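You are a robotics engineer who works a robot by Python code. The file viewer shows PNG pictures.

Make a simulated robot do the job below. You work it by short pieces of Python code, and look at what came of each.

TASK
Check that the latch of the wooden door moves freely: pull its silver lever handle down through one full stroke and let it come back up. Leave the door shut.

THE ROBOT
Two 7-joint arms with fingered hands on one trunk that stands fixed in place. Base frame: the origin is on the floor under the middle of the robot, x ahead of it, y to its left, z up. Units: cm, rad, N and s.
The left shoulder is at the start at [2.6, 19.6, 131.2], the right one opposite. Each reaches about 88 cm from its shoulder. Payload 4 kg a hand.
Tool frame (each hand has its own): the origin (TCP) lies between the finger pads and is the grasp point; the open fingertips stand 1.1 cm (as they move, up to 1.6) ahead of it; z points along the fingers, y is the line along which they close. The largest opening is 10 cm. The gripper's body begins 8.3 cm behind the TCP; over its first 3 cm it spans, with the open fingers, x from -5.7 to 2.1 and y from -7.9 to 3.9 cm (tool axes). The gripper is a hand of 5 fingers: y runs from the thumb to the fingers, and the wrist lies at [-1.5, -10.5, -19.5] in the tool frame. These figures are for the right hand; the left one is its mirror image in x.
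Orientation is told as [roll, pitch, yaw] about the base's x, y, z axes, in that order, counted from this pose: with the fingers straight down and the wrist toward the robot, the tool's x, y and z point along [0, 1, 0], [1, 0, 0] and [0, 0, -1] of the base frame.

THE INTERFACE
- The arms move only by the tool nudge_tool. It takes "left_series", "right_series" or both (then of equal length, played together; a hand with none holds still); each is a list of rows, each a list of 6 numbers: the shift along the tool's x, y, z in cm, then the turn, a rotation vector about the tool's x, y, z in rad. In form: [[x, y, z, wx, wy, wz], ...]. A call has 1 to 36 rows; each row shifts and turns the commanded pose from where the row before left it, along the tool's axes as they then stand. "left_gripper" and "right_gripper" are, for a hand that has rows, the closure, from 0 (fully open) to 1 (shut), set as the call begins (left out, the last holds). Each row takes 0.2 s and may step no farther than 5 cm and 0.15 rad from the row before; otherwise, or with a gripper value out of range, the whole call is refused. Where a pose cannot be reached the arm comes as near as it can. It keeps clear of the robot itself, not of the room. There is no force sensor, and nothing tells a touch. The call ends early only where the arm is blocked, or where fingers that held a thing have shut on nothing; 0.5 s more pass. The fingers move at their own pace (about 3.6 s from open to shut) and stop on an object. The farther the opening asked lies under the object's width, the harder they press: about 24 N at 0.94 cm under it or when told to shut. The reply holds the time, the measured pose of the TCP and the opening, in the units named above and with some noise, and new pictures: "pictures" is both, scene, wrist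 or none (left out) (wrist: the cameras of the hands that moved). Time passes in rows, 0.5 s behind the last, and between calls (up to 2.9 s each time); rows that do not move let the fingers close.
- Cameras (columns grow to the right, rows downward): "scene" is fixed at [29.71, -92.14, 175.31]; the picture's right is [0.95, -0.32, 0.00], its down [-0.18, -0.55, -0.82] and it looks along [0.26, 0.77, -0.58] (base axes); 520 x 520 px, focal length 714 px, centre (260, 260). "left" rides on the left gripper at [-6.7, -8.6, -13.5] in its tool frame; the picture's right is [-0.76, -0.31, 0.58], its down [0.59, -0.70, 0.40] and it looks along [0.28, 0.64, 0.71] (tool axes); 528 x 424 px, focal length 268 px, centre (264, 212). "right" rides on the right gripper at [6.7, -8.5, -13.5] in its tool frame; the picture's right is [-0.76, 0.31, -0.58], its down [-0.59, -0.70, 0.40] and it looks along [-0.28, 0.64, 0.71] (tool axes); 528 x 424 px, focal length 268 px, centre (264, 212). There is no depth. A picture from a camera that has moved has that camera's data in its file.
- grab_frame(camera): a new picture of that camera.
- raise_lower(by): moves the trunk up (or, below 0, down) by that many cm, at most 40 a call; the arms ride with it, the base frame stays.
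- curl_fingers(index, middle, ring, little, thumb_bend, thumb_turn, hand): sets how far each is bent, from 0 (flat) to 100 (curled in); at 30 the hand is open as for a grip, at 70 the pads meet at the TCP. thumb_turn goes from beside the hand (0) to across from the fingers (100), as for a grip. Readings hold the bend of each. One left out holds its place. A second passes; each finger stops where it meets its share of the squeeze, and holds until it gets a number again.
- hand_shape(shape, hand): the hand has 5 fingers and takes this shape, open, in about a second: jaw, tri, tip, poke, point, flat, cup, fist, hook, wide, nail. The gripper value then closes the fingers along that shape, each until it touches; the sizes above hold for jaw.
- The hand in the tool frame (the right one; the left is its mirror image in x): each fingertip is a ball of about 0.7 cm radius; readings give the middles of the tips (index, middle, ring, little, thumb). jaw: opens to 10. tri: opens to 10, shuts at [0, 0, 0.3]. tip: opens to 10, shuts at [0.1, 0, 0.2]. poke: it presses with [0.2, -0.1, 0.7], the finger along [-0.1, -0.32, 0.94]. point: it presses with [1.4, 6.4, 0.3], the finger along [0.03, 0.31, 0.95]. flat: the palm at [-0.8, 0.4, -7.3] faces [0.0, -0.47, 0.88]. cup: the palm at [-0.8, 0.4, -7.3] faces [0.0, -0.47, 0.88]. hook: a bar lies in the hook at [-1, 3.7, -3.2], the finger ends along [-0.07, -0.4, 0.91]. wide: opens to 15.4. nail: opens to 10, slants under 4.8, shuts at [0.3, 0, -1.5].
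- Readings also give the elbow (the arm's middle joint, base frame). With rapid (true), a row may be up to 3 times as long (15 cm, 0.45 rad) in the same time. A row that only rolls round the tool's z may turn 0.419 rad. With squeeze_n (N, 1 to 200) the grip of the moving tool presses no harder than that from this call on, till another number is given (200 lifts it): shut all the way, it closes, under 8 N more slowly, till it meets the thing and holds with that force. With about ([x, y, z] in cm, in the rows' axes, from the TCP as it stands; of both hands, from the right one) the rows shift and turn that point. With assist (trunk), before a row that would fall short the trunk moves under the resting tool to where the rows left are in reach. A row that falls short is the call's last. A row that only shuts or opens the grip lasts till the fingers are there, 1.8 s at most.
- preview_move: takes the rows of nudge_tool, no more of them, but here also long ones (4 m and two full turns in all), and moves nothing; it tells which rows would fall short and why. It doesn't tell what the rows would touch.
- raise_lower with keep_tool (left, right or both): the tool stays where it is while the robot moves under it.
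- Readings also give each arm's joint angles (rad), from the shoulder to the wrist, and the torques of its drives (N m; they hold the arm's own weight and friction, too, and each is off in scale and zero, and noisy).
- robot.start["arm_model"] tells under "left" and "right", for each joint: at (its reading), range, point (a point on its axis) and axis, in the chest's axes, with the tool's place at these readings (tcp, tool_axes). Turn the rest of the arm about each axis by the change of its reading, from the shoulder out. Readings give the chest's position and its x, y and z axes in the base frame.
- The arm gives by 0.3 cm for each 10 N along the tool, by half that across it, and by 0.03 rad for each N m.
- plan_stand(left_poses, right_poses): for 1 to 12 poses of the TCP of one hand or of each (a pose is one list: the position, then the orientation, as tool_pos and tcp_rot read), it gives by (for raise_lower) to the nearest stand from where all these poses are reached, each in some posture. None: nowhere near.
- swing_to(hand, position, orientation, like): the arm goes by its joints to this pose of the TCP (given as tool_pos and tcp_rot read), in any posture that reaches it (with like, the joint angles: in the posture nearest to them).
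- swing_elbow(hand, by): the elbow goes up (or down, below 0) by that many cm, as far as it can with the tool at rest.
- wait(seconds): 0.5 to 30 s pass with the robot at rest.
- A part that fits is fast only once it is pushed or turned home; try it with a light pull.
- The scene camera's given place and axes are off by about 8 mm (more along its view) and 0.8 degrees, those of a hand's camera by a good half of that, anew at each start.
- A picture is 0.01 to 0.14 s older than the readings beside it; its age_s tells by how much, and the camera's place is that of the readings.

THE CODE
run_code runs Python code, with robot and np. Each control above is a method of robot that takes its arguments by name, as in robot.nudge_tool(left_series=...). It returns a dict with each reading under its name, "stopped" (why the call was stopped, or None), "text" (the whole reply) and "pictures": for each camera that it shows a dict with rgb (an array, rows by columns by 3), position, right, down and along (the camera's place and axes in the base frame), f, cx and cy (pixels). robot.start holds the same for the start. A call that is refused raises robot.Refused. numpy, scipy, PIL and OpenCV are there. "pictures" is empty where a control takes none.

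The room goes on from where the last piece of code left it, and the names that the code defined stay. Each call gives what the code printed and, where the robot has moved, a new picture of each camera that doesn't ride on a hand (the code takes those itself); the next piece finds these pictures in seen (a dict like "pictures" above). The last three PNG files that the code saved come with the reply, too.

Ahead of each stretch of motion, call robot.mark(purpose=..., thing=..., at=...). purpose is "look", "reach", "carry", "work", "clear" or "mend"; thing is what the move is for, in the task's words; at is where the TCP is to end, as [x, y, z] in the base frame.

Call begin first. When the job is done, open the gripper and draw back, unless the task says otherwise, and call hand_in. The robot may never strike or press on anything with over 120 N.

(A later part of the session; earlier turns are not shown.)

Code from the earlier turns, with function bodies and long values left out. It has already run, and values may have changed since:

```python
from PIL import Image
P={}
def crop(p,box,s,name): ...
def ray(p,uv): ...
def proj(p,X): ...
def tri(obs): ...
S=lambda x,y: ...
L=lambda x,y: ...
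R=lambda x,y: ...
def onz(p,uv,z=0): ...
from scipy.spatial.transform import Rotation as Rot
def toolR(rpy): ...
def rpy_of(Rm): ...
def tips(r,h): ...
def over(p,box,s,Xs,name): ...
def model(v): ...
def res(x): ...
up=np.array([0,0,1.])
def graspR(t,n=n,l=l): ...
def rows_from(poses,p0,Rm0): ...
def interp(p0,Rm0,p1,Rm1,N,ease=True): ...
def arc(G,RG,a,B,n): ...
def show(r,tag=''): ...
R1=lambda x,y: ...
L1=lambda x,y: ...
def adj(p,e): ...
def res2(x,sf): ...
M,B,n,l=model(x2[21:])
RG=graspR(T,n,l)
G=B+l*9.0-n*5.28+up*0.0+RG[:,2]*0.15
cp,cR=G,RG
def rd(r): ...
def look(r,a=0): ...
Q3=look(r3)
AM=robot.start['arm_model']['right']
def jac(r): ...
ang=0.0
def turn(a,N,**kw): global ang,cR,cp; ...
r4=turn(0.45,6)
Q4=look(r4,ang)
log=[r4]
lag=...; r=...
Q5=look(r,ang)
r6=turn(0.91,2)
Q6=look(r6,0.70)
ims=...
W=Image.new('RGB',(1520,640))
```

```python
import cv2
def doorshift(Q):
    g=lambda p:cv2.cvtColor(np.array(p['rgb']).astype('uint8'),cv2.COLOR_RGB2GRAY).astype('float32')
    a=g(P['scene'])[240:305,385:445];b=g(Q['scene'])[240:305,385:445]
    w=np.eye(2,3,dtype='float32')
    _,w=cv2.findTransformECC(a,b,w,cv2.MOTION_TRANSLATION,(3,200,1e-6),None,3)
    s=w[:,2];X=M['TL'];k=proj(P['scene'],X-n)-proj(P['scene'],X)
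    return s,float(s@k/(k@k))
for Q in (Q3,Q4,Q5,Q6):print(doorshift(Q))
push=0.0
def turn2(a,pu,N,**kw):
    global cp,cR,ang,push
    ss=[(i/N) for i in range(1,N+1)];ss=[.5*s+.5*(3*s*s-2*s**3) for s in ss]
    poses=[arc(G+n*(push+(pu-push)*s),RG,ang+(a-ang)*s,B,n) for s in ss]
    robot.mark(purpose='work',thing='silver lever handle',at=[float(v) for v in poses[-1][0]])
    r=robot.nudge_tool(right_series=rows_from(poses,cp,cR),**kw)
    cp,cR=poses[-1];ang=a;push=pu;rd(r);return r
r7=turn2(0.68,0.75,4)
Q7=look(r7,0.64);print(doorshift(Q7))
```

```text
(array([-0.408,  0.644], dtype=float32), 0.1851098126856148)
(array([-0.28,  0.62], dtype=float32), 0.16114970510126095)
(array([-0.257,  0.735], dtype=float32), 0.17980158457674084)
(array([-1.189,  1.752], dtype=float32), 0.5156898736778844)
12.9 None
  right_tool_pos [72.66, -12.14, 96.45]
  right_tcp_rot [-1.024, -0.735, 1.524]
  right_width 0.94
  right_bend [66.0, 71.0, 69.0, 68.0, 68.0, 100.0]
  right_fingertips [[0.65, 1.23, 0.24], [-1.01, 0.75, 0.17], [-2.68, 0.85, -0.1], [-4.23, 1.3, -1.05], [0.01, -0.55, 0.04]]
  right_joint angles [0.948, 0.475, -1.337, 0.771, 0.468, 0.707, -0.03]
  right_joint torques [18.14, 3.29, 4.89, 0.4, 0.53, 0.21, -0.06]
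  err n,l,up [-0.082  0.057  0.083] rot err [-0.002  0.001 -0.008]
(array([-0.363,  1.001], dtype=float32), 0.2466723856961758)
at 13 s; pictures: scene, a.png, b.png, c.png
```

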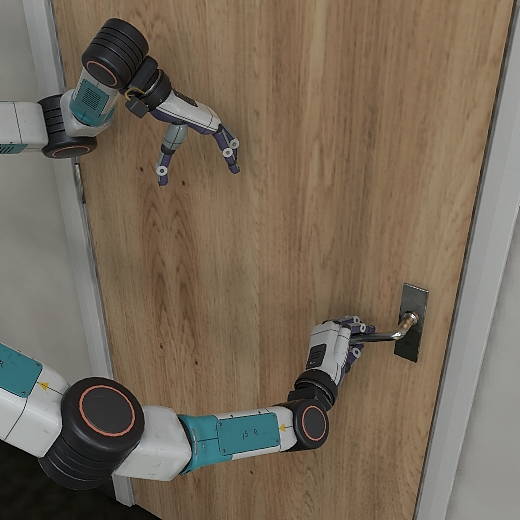

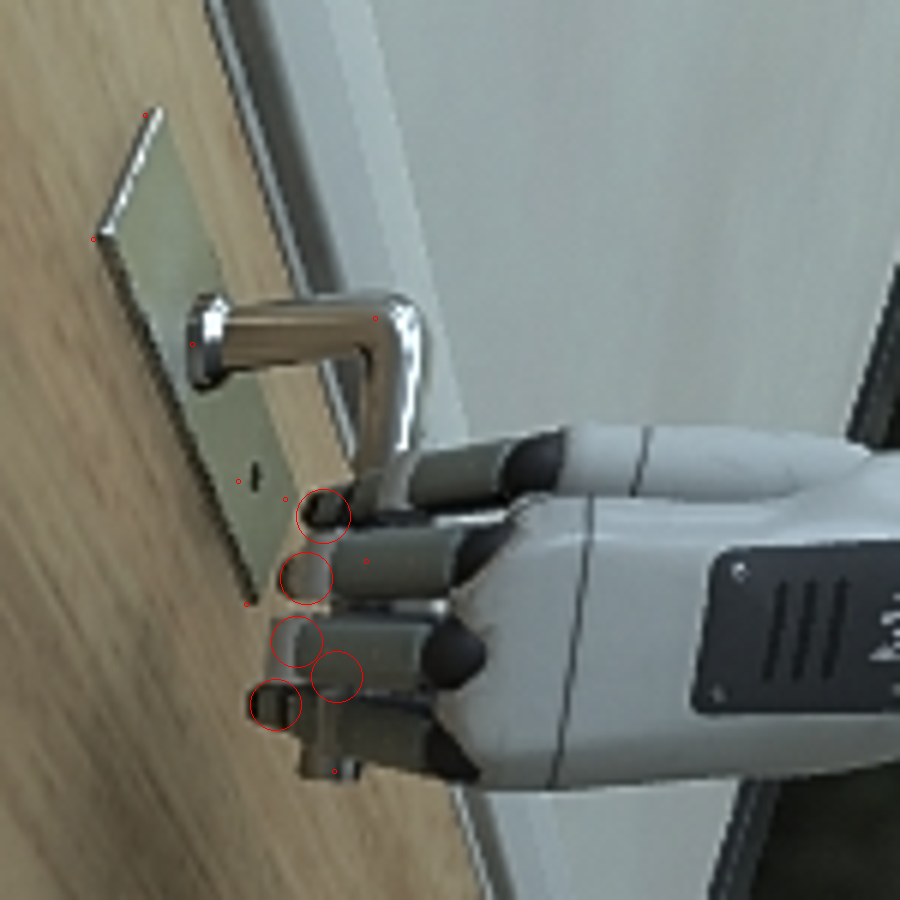

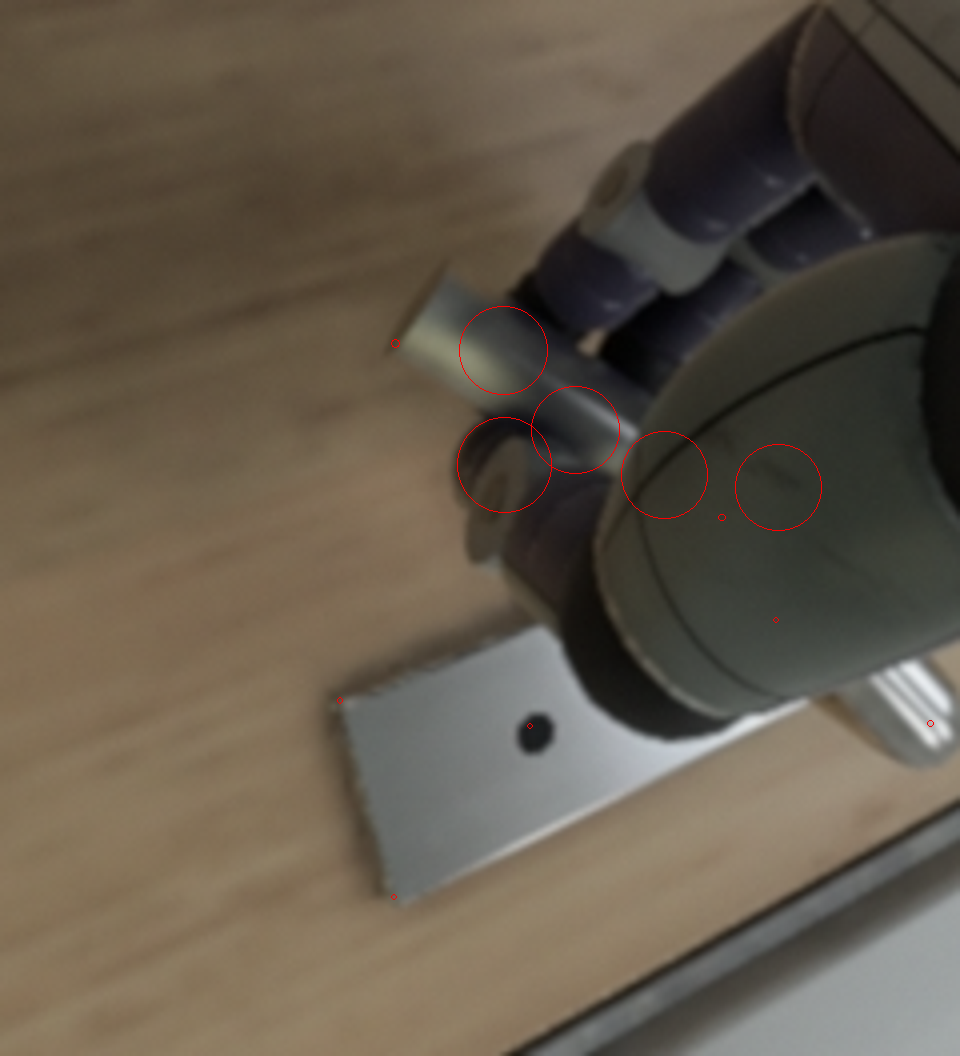

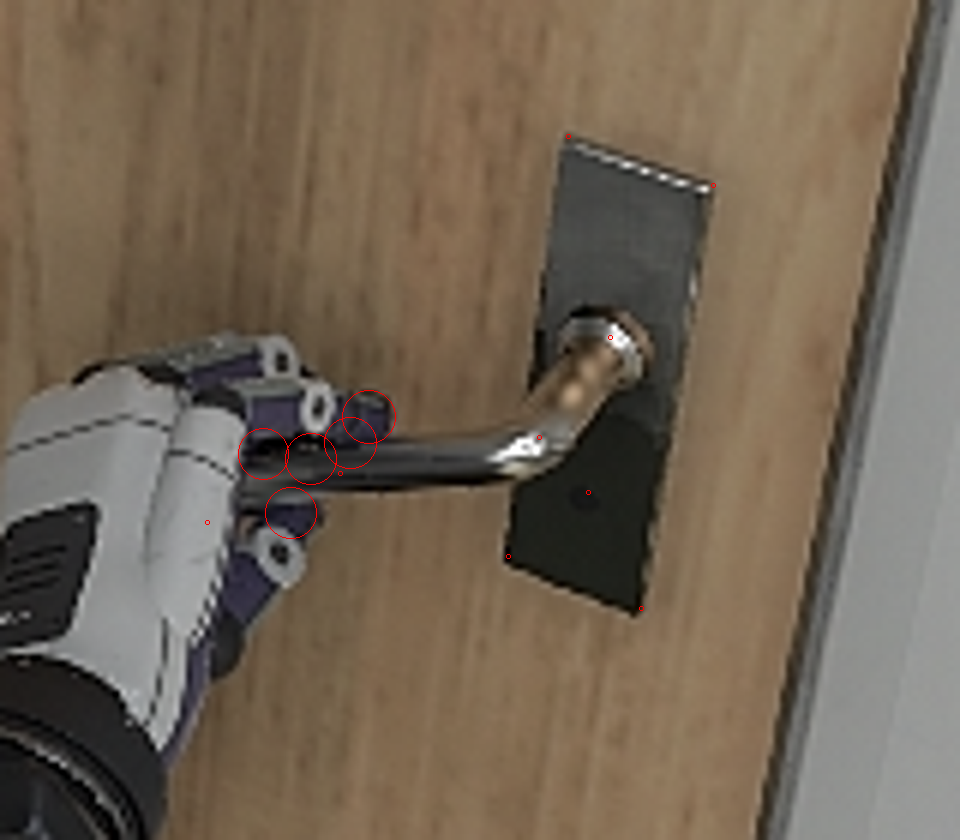

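```python
plan=[(0.66,1.0),(0.61,1.15),(0.53,1.2),(0.43,1.2),(0.33,1.2),(0.23,1.2),(0.15,1.2),(0.10,1.2)]
poses=[arc(G+n*pu,RG,a,B,n) for a,pu in plan]
robot.mark(purpose='work',thing='silver lever handle',at=[float(v) for v in poses[-1][0]])
r8=robot.nudge_tool(right_series=rows_from(poses,cp,cR))
cp,cR=poses[-1];ang,push=plan[-1];rd(r8)
Q8=look(r8,0.0);print(doorshift(Q8))
```

```text
15.0 None
  right_tool_pos [71.89, -10.3, 101.17]
  right_tcp_rot [-0.209, -1.041, 0.869]
  right_width 0.46
  right_bend [68.0, 71.0, 70.0, 70.0, 68.0, 100.0]
  right_fingertips [[0.6, 0.99, 0.3], [-1.18, 0.4, 0.19], [-2.71, 0.89, -0.09], [-4.33, 0.96, -1.25], [0.02, -0.61, -0.03]]
  right_joint angles [0.984, 0.567, -1.353, 0.998, 0.7, 0.553, 0.361]
  right_joint torques [19.29, 1.07, 5.99, 2.14, 0.23, 0.76, -0.09]
  err n,l,up [ 0.035 -0.027  0.059] rot err [-0.     0.    -0.006]
(array([-0.019, -0.016], dtype=float32), -0.00018104329898470208)
at 15 s; pictures: scene, a.png, b.png, c.png
```

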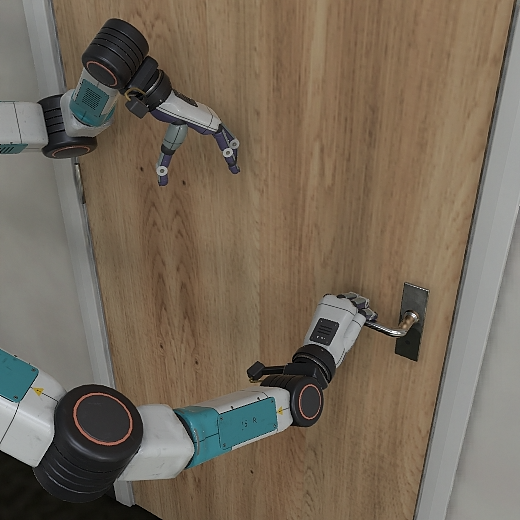

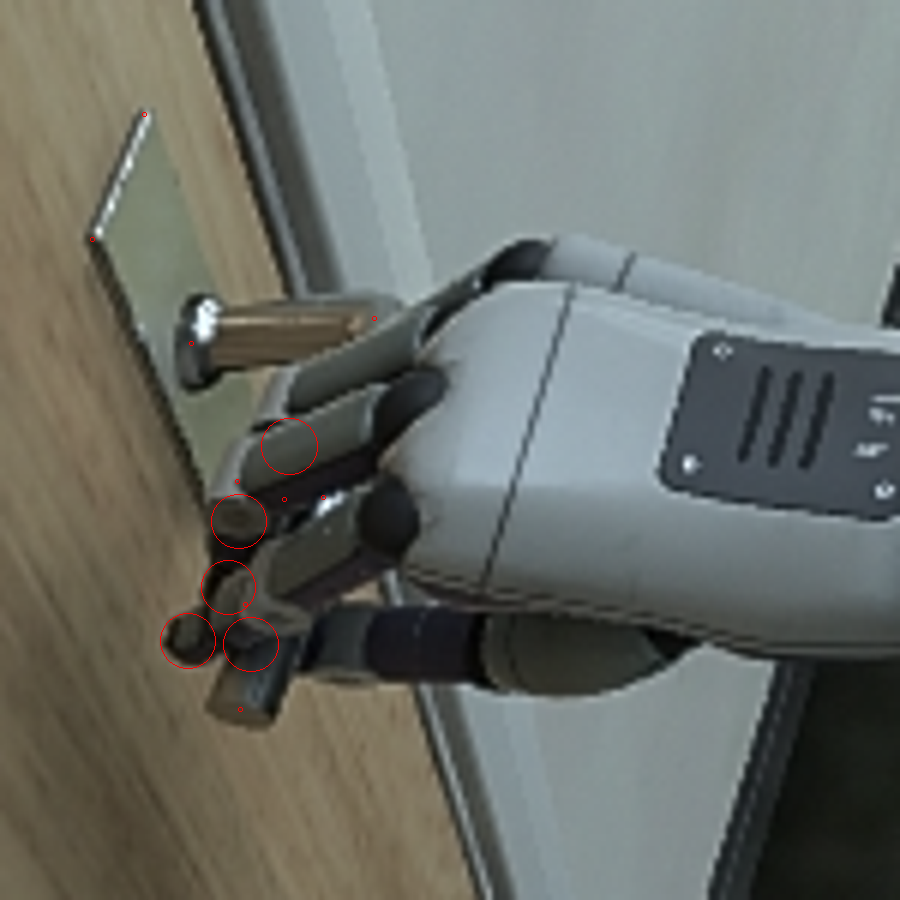

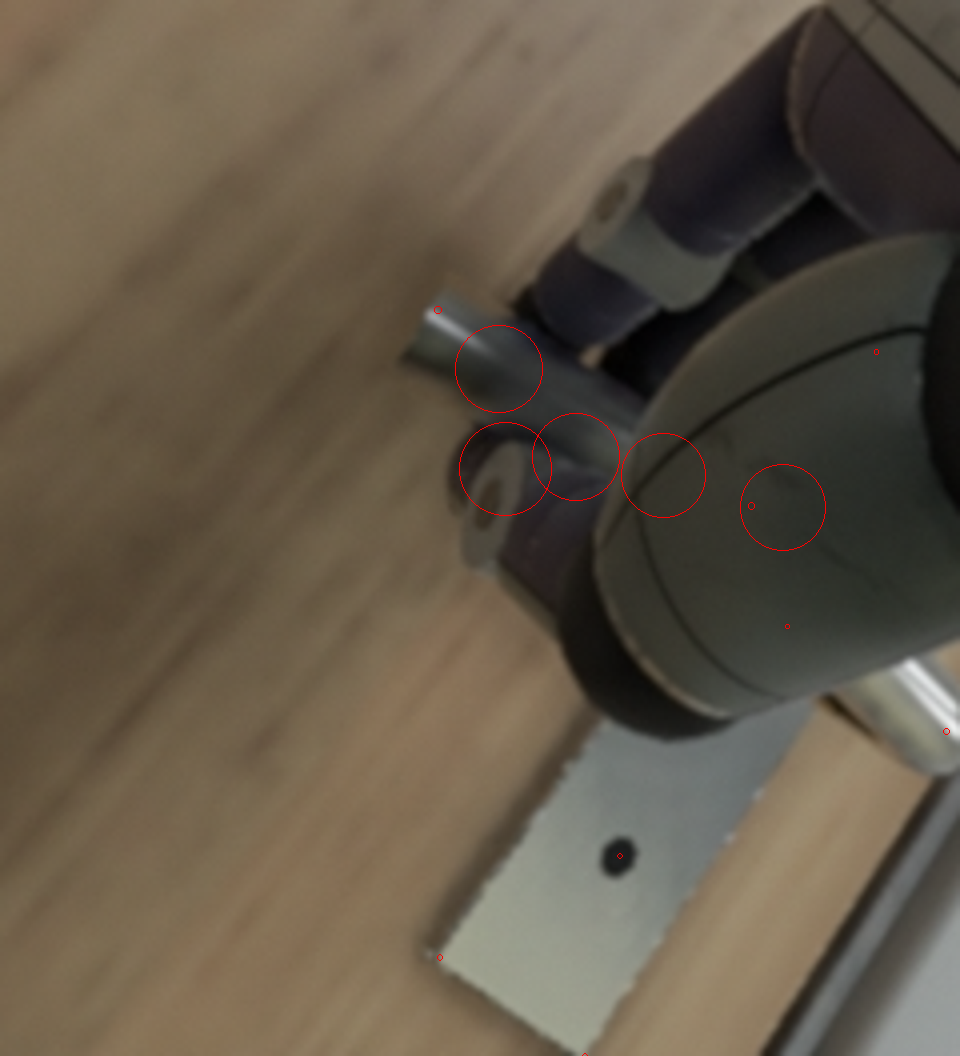

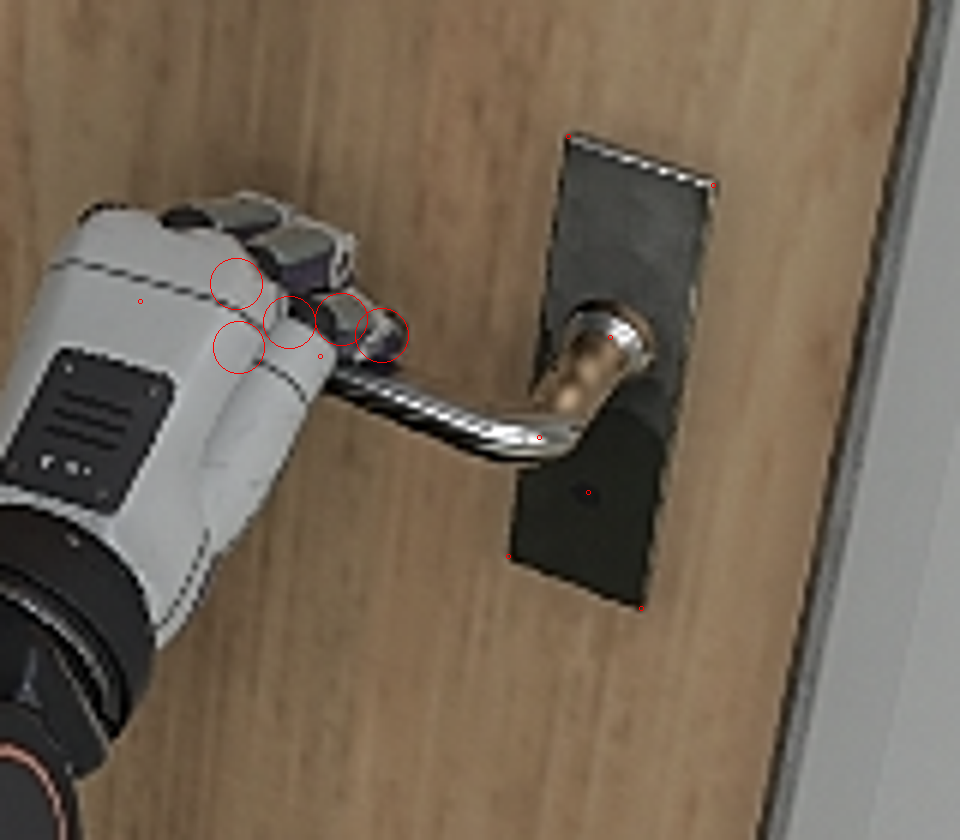

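```python
end=cp-cR[:,2]*15
robot.mark(purpose='clear',thing='silver lever handle',at=[float(v) for v in end])
r9=robot.nudge_tool(right_series=[[0]*6],right_gripper=0.55);rd(r9)
if r9['right_width']>3.5:
    r10=robot.nudge_tool(right_series=rows_from(interp(cp,cR,end,cR,8),cp,cR),right_gripper=0.0);cp=end;rd(r10)
    Q10=look(r10,0.0);print(doorshift(Q10))
    ims=[Image.fromarray(np.array(Q['scene']['rgb']).astype('uint8')).crop((320,260,480,380)).resize((800,600),Image.BICUBIC) for Q in (P,Q10)]
    W=Image.new('RGB',(1600,600));W.paste(ims[0],(0,0));W.paste(ims[1],(800,0));W.save('c.png')
```

```text
16.8 None
  right_tool_pos [71.96, -10.2, 101.14]
  right_tcp_rot [-0.209, -1.041, 0.867]
  right_width 4.39
  right_bend [52.0, 52.0, 52.0, 54.0, 53.0, 100.0]
  right_fingertips [[0.61, 2.96, 0.38], [-1.08, 2.91, 0.44], [-2.6, 2.98, -0.01], [-4.3, 3.11, -1.27], [0.0, -3.04, 0.34]]
  right_joint angles [0.983, 0.564, -1.349, 0.995, 0.7, 0.553, 0.358]
  right_joint torques [19.18, 2.63, 6.68, 2.21, 0.34, 1.01, -0.06]
  err n,l,up [0.153 0.006 0.029] rot err [ 0.    -0.001 -0.005]
18.8 None
  right_tool_pos [61.12, -17.82, 108.6]
  right_tcp_rot [-0.209, -1.039, 0.866]
  right_width 9.98
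  right_bend [30.0, 30.0, 30.0, 30.0, 28.0, 98.0]
  right_fingertips [[0.63, 5.53, -0.05], [-1.06, 5.66, 0.4], [-2.78, 5.75, 0.04], [-4.35, 5.27, -2.04], [0.05, -5.8, 0.35]]
  right_joint angles [0.817, 1.023, -1.161, 1.641, 0.855, 0.38, 0.201]
  right_joint torques [14.67, 5.92, 7.85, 2.51, 0.11, 1.12, -0.01]
  err n,l,up [-0.046  0.216  0.073] rot err [ 0.002 -0.002 -0.005]
(array([-0.014, -0.076], dtype=float32), -0.012450677509846547)
at 19 s; pictures: scene, a.png, b.png, c.png
```

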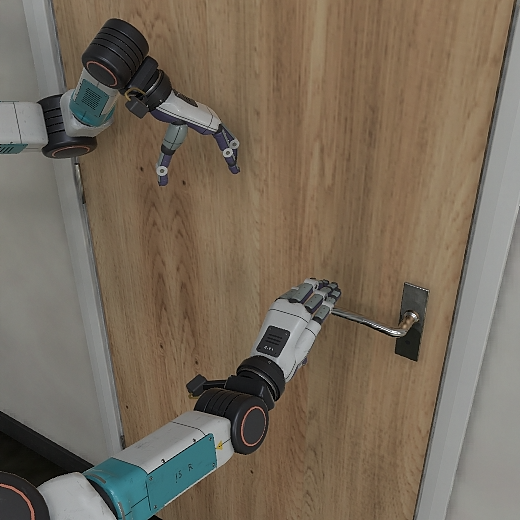

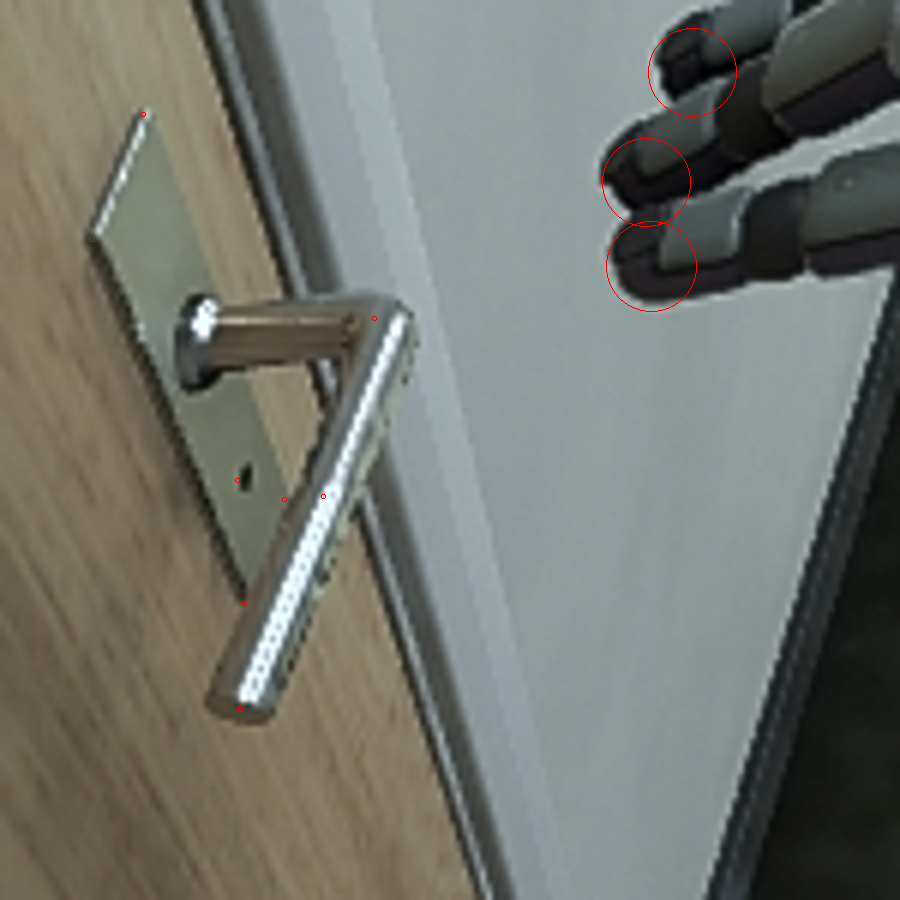

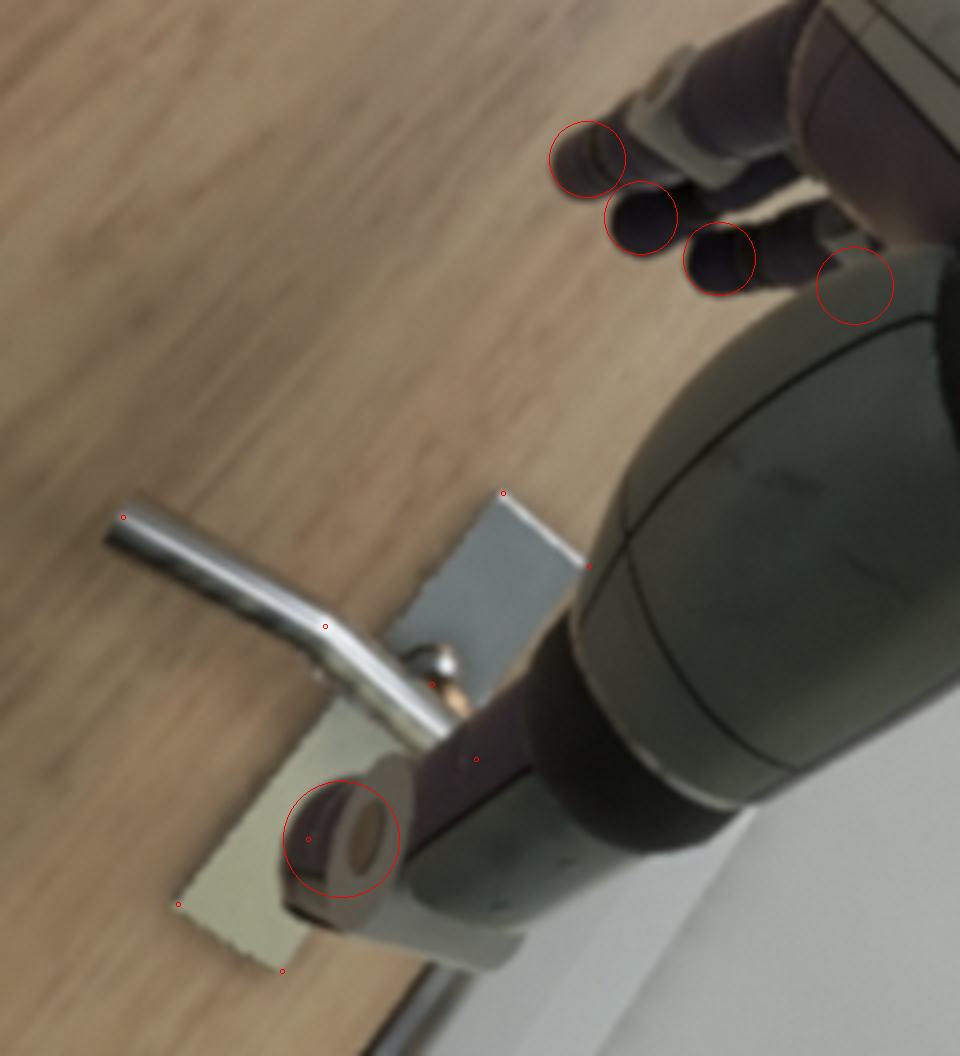

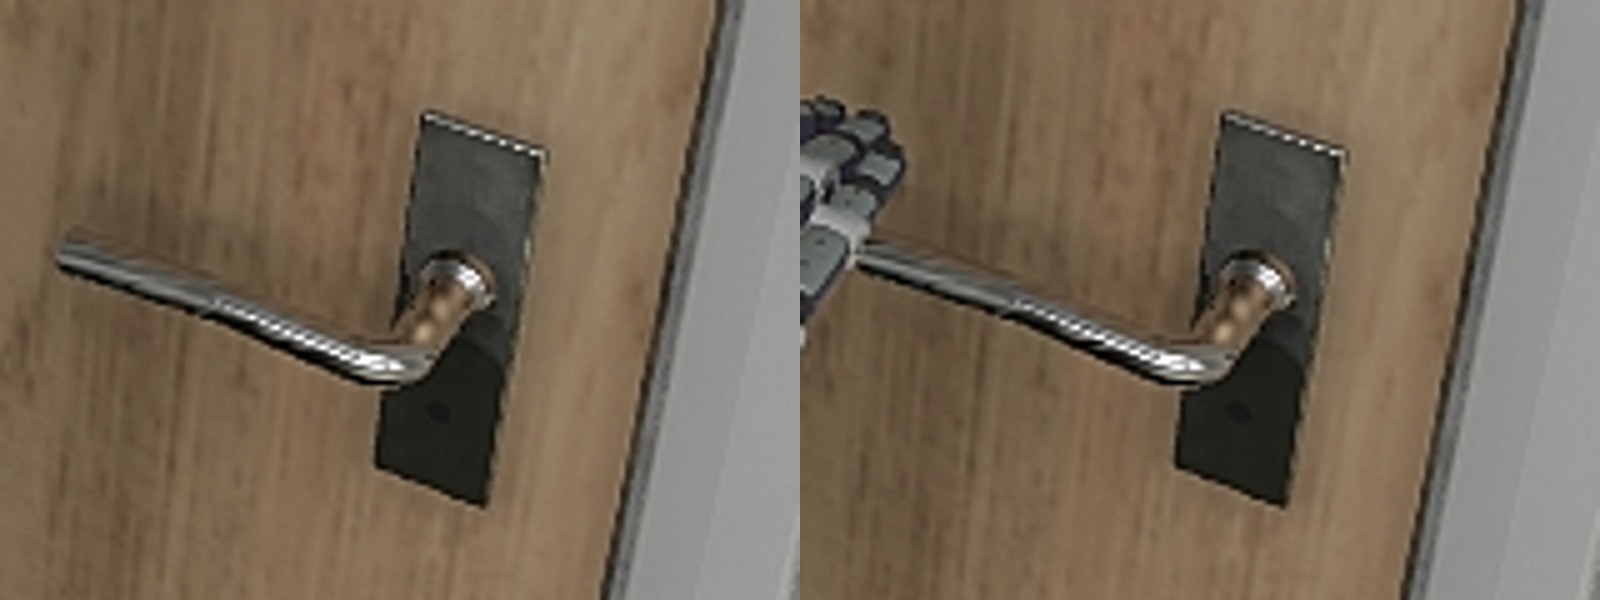

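Request:
hand_in()

```text
Handed in.
```

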